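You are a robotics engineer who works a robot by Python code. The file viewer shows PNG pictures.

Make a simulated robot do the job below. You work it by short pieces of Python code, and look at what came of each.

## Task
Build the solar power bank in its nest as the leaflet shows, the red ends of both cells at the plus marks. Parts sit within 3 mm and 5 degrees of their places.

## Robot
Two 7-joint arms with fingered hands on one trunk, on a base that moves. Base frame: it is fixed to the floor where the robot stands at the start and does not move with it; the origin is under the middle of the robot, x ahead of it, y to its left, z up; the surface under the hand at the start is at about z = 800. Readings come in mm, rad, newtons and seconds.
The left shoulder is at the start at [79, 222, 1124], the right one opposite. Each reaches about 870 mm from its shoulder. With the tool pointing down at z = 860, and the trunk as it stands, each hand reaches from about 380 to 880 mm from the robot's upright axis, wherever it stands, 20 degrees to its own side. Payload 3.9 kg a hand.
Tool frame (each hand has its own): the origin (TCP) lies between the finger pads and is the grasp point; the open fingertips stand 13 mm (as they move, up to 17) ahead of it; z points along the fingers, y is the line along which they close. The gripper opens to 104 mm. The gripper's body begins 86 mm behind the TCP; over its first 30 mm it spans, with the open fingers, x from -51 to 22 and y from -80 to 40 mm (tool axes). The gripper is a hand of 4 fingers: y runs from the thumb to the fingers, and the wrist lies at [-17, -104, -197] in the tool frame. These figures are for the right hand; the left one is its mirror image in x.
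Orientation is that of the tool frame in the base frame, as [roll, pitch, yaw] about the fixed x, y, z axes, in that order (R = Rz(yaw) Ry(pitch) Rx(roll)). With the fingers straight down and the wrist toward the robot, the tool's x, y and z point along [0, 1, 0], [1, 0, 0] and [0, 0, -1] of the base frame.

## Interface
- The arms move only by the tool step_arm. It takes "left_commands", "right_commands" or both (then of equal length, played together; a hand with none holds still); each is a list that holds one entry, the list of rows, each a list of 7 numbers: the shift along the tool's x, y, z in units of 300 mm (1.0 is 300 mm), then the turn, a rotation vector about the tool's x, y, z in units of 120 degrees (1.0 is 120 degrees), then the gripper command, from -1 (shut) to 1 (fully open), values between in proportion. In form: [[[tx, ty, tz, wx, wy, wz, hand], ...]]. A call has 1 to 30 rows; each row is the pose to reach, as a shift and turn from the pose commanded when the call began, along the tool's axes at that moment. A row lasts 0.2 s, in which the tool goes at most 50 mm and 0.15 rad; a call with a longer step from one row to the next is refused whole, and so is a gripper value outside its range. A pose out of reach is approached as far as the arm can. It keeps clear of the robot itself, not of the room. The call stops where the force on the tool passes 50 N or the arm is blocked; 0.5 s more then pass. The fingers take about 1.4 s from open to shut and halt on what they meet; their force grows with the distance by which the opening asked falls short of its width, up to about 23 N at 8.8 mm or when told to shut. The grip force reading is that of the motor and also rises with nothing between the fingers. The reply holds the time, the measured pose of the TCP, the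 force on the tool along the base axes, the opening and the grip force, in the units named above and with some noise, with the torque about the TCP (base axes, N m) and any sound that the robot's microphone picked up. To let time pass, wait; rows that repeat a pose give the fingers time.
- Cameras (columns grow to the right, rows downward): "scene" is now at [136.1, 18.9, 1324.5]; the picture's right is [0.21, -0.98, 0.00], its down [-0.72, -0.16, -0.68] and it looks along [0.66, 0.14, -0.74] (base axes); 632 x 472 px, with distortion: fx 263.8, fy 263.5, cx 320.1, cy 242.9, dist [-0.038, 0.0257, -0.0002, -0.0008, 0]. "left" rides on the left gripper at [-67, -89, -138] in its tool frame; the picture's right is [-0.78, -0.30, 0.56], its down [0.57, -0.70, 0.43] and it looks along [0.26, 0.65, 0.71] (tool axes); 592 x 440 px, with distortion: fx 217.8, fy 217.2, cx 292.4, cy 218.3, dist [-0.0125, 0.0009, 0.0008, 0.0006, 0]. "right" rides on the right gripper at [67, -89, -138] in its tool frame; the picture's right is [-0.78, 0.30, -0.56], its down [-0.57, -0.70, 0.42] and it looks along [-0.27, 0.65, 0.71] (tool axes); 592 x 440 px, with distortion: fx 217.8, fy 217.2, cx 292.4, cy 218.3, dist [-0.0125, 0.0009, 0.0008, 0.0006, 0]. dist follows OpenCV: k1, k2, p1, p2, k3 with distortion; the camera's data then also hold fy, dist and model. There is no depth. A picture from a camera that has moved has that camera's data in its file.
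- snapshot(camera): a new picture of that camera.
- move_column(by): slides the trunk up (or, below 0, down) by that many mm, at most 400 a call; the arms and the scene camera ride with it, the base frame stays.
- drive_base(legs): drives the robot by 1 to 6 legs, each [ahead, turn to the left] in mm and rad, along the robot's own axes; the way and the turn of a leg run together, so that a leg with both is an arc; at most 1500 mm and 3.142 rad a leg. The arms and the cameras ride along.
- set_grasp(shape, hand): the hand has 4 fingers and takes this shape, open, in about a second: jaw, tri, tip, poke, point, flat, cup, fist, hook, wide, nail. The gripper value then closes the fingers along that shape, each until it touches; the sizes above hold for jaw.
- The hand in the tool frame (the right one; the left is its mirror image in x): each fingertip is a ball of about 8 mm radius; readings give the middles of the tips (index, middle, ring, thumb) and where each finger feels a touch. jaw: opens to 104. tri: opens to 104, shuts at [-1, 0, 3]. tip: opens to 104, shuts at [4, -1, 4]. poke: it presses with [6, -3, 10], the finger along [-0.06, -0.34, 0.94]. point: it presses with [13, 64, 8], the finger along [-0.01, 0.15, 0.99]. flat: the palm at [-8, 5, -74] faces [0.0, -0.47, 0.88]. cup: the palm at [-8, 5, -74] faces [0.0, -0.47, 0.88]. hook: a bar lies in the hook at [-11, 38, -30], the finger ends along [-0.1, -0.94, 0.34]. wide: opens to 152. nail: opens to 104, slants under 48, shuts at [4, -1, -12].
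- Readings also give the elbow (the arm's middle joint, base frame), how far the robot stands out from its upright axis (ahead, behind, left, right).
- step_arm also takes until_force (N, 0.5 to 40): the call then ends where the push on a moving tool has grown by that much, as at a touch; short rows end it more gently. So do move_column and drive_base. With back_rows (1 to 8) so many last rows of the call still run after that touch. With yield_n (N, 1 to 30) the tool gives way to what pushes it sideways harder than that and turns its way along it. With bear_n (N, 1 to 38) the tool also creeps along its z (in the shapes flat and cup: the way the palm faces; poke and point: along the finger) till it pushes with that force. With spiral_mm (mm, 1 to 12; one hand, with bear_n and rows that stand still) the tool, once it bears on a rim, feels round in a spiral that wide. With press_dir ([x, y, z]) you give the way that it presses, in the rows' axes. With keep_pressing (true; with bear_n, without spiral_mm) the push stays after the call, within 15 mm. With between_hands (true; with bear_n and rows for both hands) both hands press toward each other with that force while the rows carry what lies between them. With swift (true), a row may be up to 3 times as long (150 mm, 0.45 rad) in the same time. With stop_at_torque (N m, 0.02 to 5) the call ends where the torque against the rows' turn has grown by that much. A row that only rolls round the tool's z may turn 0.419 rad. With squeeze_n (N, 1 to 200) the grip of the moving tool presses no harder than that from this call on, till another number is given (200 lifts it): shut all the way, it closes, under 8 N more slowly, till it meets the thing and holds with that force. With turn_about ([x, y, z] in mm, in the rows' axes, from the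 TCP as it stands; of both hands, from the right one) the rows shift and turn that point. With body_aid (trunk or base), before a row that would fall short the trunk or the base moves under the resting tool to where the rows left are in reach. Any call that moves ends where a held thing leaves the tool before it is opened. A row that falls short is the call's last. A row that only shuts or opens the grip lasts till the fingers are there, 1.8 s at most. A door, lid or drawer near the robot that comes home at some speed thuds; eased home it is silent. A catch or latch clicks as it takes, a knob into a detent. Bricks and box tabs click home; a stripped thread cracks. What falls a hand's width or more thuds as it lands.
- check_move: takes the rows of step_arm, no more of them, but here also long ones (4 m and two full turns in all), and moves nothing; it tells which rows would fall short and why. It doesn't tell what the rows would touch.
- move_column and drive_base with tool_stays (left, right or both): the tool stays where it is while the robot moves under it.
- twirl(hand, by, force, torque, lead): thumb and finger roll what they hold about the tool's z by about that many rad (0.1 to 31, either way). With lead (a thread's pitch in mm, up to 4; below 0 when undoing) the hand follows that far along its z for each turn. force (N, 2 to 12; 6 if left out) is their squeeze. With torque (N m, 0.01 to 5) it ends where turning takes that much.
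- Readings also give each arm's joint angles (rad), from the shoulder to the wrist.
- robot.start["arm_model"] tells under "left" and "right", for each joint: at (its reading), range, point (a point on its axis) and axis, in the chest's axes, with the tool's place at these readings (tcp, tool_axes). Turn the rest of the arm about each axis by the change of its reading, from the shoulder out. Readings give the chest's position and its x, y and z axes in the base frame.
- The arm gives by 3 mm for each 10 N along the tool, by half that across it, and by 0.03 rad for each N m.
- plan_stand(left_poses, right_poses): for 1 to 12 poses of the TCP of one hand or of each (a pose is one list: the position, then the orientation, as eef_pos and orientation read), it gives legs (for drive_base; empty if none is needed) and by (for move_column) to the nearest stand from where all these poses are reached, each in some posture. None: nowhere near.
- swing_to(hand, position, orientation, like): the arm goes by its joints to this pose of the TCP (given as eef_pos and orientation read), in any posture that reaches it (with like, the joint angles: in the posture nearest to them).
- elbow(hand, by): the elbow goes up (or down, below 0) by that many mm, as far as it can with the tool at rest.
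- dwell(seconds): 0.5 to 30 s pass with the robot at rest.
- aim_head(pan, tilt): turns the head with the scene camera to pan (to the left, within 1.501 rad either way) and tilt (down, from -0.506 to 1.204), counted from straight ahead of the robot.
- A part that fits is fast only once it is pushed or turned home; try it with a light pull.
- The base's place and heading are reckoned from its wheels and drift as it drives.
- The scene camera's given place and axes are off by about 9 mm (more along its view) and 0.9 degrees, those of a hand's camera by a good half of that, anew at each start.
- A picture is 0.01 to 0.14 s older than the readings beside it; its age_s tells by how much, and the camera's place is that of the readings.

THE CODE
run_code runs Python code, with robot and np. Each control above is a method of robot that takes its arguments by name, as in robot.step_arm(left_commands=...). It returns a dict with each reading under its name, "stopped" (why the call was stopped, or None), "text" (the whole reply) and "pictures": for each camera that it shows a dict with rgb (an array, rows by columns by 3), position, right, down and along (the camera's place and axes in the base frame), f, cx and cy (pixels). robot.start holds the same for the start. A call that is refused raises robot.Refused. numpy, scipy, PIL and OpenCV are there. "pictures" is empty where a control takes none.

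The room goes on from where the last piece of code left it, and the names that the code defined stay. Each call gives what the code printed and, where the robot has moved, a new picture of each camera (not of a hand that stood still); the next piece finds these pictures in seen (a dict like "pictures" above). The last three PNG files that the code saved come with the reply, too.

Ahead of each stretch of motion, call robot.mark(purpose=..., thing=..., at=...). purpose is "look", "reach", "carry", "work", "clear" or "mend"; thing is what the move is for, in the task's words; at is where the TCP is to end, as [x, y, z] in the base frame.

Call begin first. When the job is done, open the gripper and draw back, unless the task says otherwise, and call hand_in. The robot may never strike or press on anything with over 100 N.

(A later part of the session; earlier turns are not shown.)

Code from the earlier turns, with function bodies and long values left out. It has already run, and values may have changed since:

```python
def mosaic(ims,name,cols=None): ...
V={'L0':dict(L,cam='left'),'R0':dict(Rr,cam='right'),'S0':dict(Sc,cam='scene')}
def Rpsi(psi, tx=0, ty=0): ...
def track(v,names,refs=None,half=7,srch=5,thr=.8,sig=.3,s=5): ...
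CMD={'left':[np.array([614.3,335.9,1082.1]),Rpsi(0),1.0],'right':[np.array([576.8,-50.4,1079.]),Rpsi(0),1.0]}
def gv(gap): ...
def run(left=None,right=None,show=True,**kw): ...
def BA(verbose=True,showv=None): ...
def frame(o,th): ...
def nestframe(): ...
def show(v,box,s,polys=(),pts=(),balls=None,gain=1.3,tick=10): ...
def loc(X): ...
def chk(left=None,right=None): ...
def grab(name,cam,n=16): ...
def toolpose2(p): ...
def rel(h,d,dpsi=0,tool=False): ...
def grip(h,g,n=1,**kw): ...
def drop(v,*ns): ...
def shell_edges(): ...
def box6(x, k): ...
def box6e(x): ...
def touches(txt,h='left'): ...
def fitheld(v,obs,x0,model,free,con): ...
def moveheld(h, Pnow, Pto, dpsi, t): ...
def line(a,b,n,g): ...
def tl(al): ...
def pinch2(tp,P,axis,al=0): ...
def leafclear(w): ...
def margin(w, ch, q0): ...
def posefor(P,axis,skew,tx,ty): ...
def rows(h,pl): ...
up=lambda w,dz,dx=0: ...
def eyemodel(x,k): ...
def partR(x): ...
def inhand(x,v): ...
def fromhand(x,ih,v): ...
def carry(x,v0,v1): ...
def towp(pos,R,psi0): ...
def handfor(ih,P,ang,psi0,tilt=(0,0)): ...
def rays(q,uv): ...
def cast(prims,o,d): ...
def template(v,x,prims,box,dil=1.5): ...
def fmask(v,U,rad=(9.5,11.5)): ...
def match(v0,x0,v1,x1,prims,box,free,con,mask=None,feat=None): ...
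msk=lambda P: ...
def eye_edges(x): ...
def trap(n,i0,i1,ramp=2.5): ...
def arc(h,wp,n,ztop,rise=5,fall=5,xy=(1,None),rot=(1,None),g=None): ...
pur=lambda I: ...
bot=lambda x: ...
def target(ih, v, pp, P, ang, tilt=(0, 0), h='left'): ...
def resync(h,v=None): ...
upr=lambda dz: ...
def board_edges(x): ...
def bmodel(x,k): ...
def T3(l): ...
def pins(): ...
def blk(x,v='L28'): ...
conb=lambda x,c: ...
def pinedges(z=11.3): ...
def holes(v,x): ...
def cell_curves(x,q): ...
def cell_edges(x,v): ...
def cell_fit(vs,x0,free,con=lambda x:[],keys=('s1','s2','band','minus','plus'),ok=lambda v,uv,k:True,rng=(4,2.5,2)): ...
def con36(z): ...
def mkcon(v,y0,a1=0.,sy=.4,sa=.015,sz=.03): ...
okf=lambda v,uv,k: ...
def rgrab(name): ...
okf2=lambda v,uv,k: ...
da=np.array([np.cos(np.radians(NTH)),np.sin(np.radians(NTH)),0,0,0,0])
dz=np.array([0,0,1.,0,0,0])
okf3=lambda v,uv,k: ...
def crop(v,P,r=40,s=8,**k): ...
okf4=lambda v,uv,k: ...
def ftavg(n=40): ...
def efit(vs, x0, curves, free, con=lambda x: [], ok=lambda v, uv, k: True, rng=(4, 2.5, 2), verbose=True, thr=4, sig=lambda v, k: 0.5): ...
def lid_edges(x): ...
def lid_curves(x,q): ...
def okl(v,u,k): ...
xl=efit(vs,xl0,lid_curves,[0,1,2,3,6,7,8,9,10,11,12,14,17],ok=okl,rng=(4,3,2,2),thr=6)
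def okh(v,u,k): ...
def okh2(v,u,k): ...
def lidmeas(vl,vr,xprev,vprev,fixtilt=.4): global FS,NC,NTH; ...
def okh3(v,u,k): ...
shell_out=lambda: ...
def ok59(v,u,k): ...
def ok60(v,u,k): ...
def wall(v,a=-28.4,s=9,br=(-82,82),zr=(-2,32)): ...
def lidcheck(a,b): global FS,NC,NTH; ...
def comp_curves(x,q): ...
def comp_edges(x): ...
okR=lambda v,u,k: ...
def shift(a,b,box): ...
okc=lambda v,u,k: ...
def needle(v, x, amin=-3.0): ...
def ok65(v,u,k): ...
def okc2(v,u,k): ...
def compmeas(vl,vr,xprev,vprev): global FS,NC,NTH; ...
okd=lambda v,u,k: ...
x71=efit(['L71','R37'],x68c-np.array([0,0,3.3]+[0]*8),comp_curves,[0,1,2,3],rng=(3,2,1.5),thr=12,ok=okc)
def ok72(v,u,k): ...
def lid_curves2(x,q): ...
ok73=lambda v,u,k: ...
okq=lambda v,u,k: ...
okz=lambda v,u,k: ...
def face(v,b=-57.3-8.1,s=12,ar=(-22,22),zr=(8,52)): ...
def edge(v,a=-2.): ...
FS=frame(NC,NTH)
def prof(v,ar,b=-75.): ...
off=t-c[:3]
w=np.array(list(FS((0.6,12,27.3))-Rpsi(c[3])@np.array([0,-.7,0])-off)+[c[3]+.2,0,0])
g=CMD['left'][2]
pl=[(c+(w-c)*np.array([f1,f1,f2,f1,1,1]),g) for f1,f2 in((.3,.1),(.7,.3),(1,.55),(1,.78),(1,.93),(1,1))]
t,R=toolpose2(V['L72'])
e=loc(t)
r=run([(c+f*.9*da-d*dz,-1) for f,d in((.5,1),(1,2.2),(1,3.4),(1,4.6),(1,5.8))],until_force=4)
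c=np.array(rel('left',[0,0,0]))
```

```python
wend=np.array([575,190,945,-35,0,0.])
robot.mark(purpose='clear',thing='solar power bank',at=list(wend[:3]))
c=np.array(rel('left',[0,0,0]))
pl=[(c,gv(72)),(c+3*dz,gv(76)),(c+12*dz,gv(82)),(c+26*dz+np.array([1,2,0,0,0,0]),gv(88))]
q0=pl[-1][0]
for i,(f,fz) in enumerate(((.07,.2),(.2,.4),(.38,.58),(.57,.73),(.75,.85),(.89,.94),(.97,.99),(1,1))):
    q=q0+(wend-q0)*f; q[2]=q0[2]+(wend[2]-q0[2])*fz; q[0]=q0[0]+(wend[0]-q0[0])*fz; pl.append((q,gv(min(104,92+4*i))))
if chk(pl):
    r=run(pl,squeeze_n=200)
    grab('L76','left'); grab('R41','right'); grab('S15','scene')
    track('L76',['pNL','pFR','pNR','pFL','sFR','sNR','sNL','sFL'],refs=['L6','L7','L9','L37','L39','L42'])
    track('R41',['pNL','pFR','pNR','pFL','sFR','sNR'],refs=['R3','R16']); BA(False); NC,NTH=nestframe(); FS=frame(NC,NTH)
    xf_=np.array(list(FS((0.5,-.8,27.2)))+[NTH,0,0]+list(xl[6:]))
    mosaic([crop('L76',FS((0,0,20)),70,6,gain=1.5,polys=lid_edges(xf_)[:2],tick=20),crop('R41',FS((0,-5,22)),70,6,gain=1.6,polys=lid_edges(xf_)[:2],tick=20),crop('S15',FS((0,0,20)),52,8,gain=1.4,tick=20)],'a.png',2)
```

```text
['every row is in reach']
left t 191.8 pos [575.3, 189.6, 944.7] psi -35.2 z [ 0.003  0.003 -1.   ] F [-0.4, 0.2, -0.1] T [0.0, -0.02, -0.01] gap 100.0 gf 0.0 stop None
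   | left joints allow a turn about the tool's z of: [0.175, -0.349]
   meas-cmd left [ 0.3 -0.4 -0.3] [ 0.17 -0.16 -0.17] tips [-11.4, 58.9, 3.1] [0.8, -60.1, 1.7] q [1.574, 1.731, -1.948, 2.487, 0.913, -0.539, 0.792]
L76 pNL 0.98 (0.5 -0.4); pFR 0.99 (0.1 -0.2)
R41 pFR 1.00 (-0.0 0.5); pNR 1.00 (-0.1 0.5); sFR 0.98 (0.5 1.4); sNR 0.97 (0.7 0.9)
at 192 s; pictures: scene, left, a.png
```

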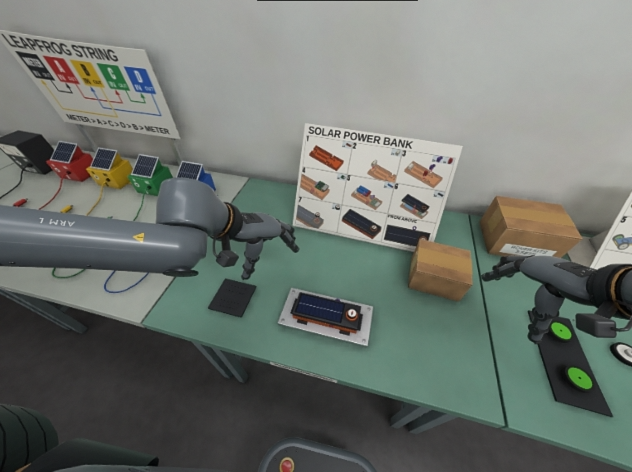

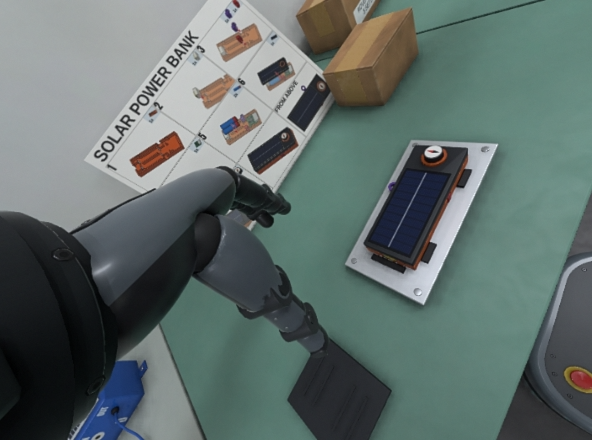

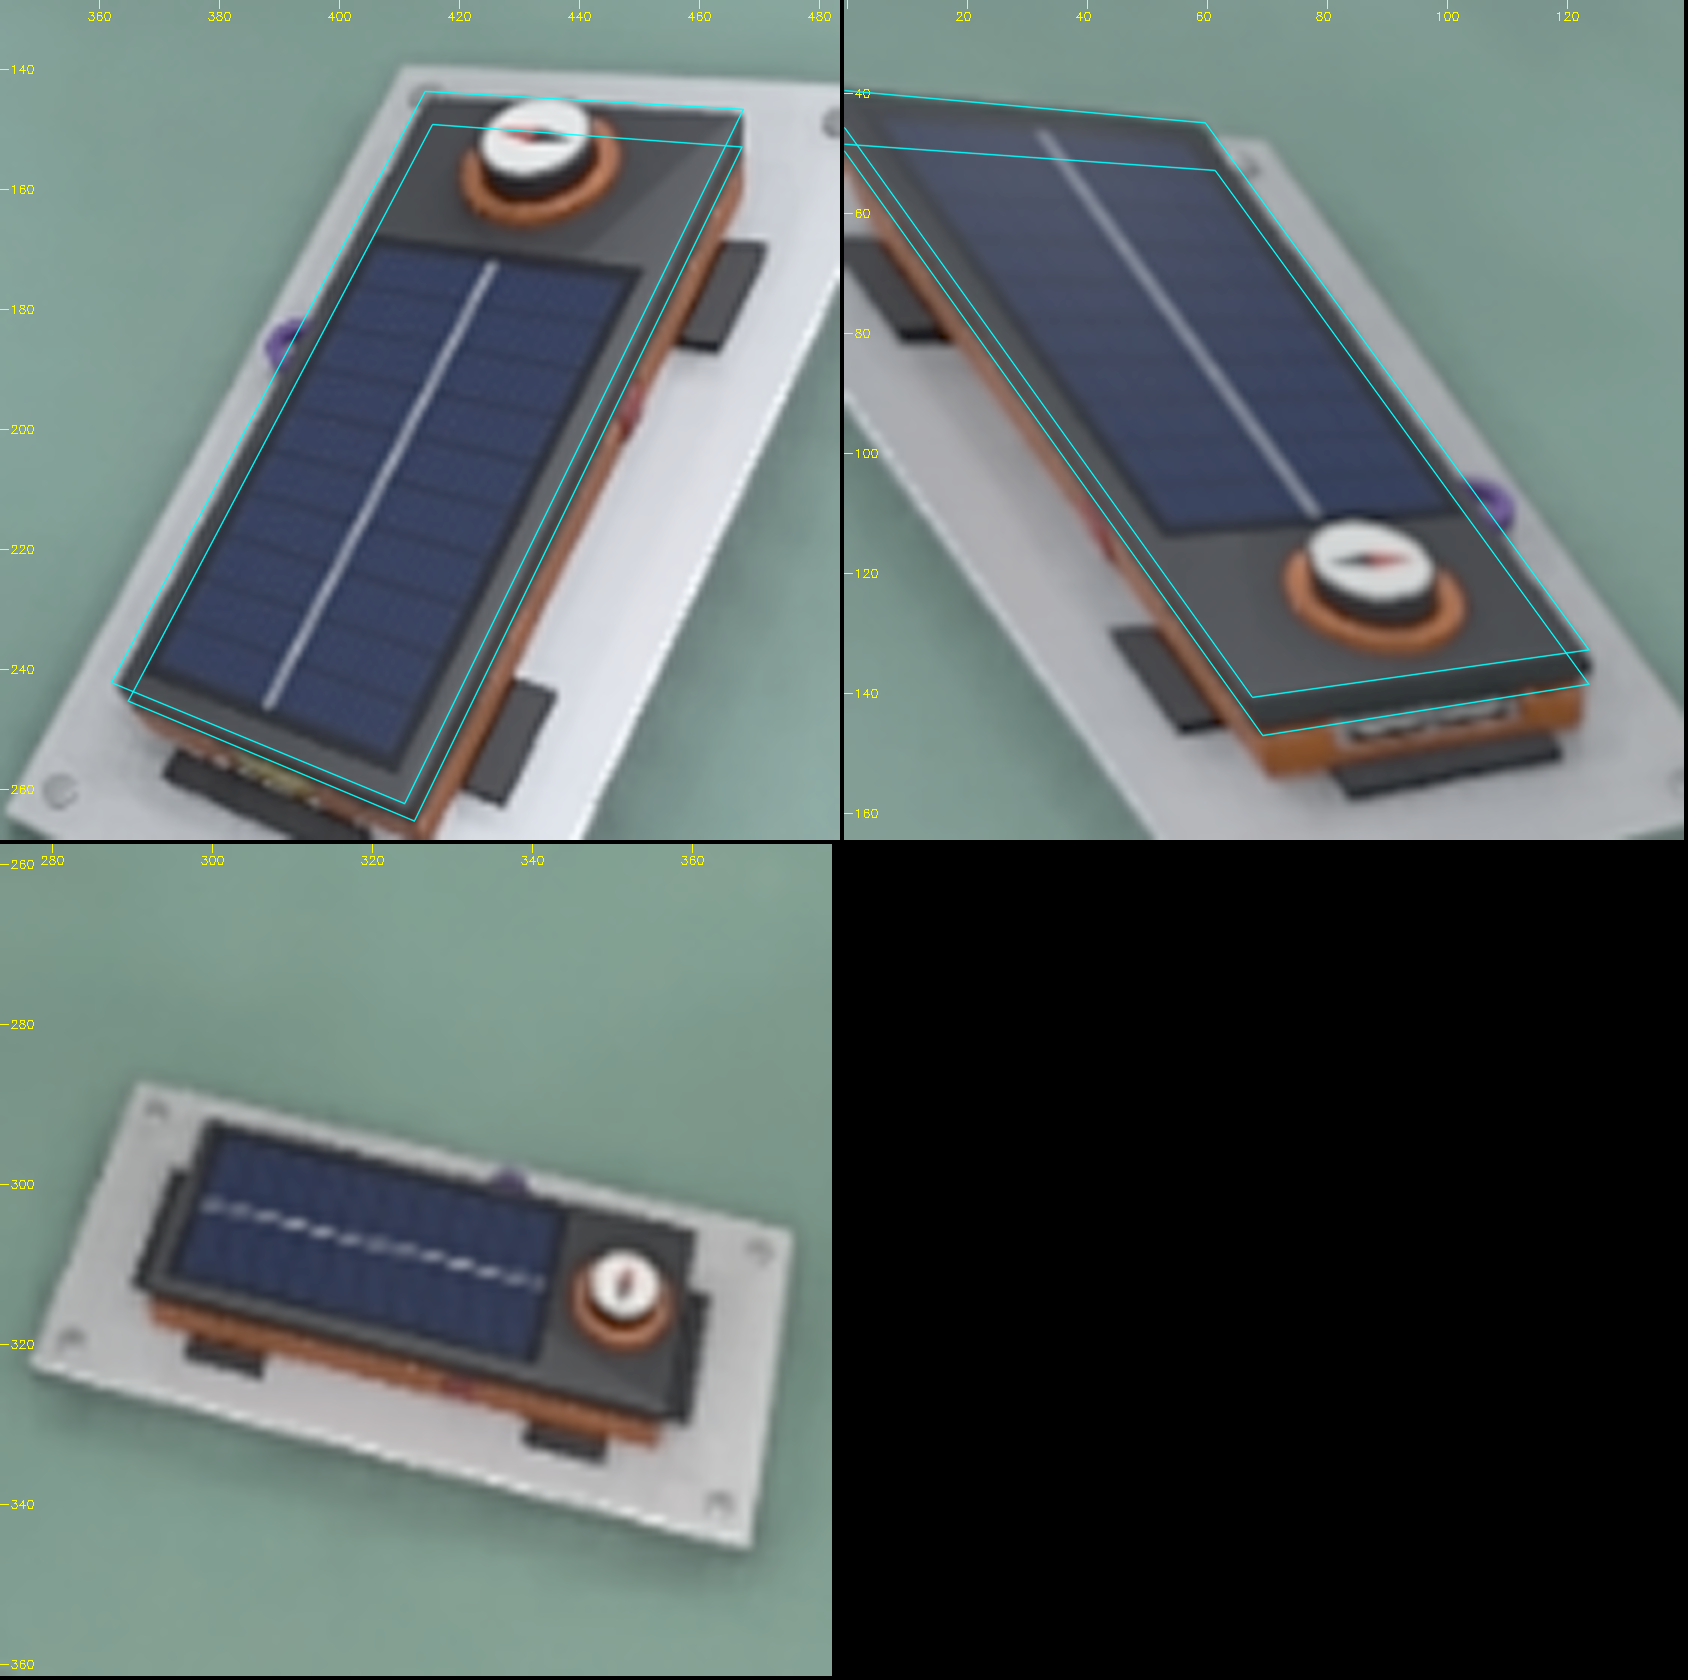

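```python
x=efit(['L76','R41'],xf_,lid_curves2,[0,1,2,3,4,5],ok=lambda v,u,k:k in('l+','l-','p0','a+','tb') or (k=='b+' and v[0]=='R' and u[0]>10),rng=(3,2,2),thr=4,con=lambda z:[z[5]/.5,z[4]/.5],verbose=False); print('lid',np.round(loc(x[:3]),2),np.round(x[3:6],2),'NTH',round(NTH,2))
xk=efit(['L76','R41'],x71,comp_curves,[0,1,2],rng=(3,2,1.5),thr=12,ok=lambda v,u,k:k=='w',verbose=False); print('compass',np.round(loc(xk[:3]),2))
for v in('L71','L72','L73','L75','L76'):
    xx=efit([v],x71,comp_curves,[0,1],rng=(3,2,1.5),thr=12,ok=lambda v,u,k:k=='w',verbose=False); print(v,round(needle(v,xx,-8)[0]-NTH,1))
```

```text
lid [-0.16 -0.78 27.09] [-2.49  0.27  0.6 ] NTH -2.59
compass [ -0.13 -57.04  38.42]
L71 -3.2
L72 -3.3
L73 -3.2
L75 -3.1
L76 -5.2
at 192 s; pictures: none, as the robot has not moved
```

Request:
hand_in()

```text
Handed in.
```

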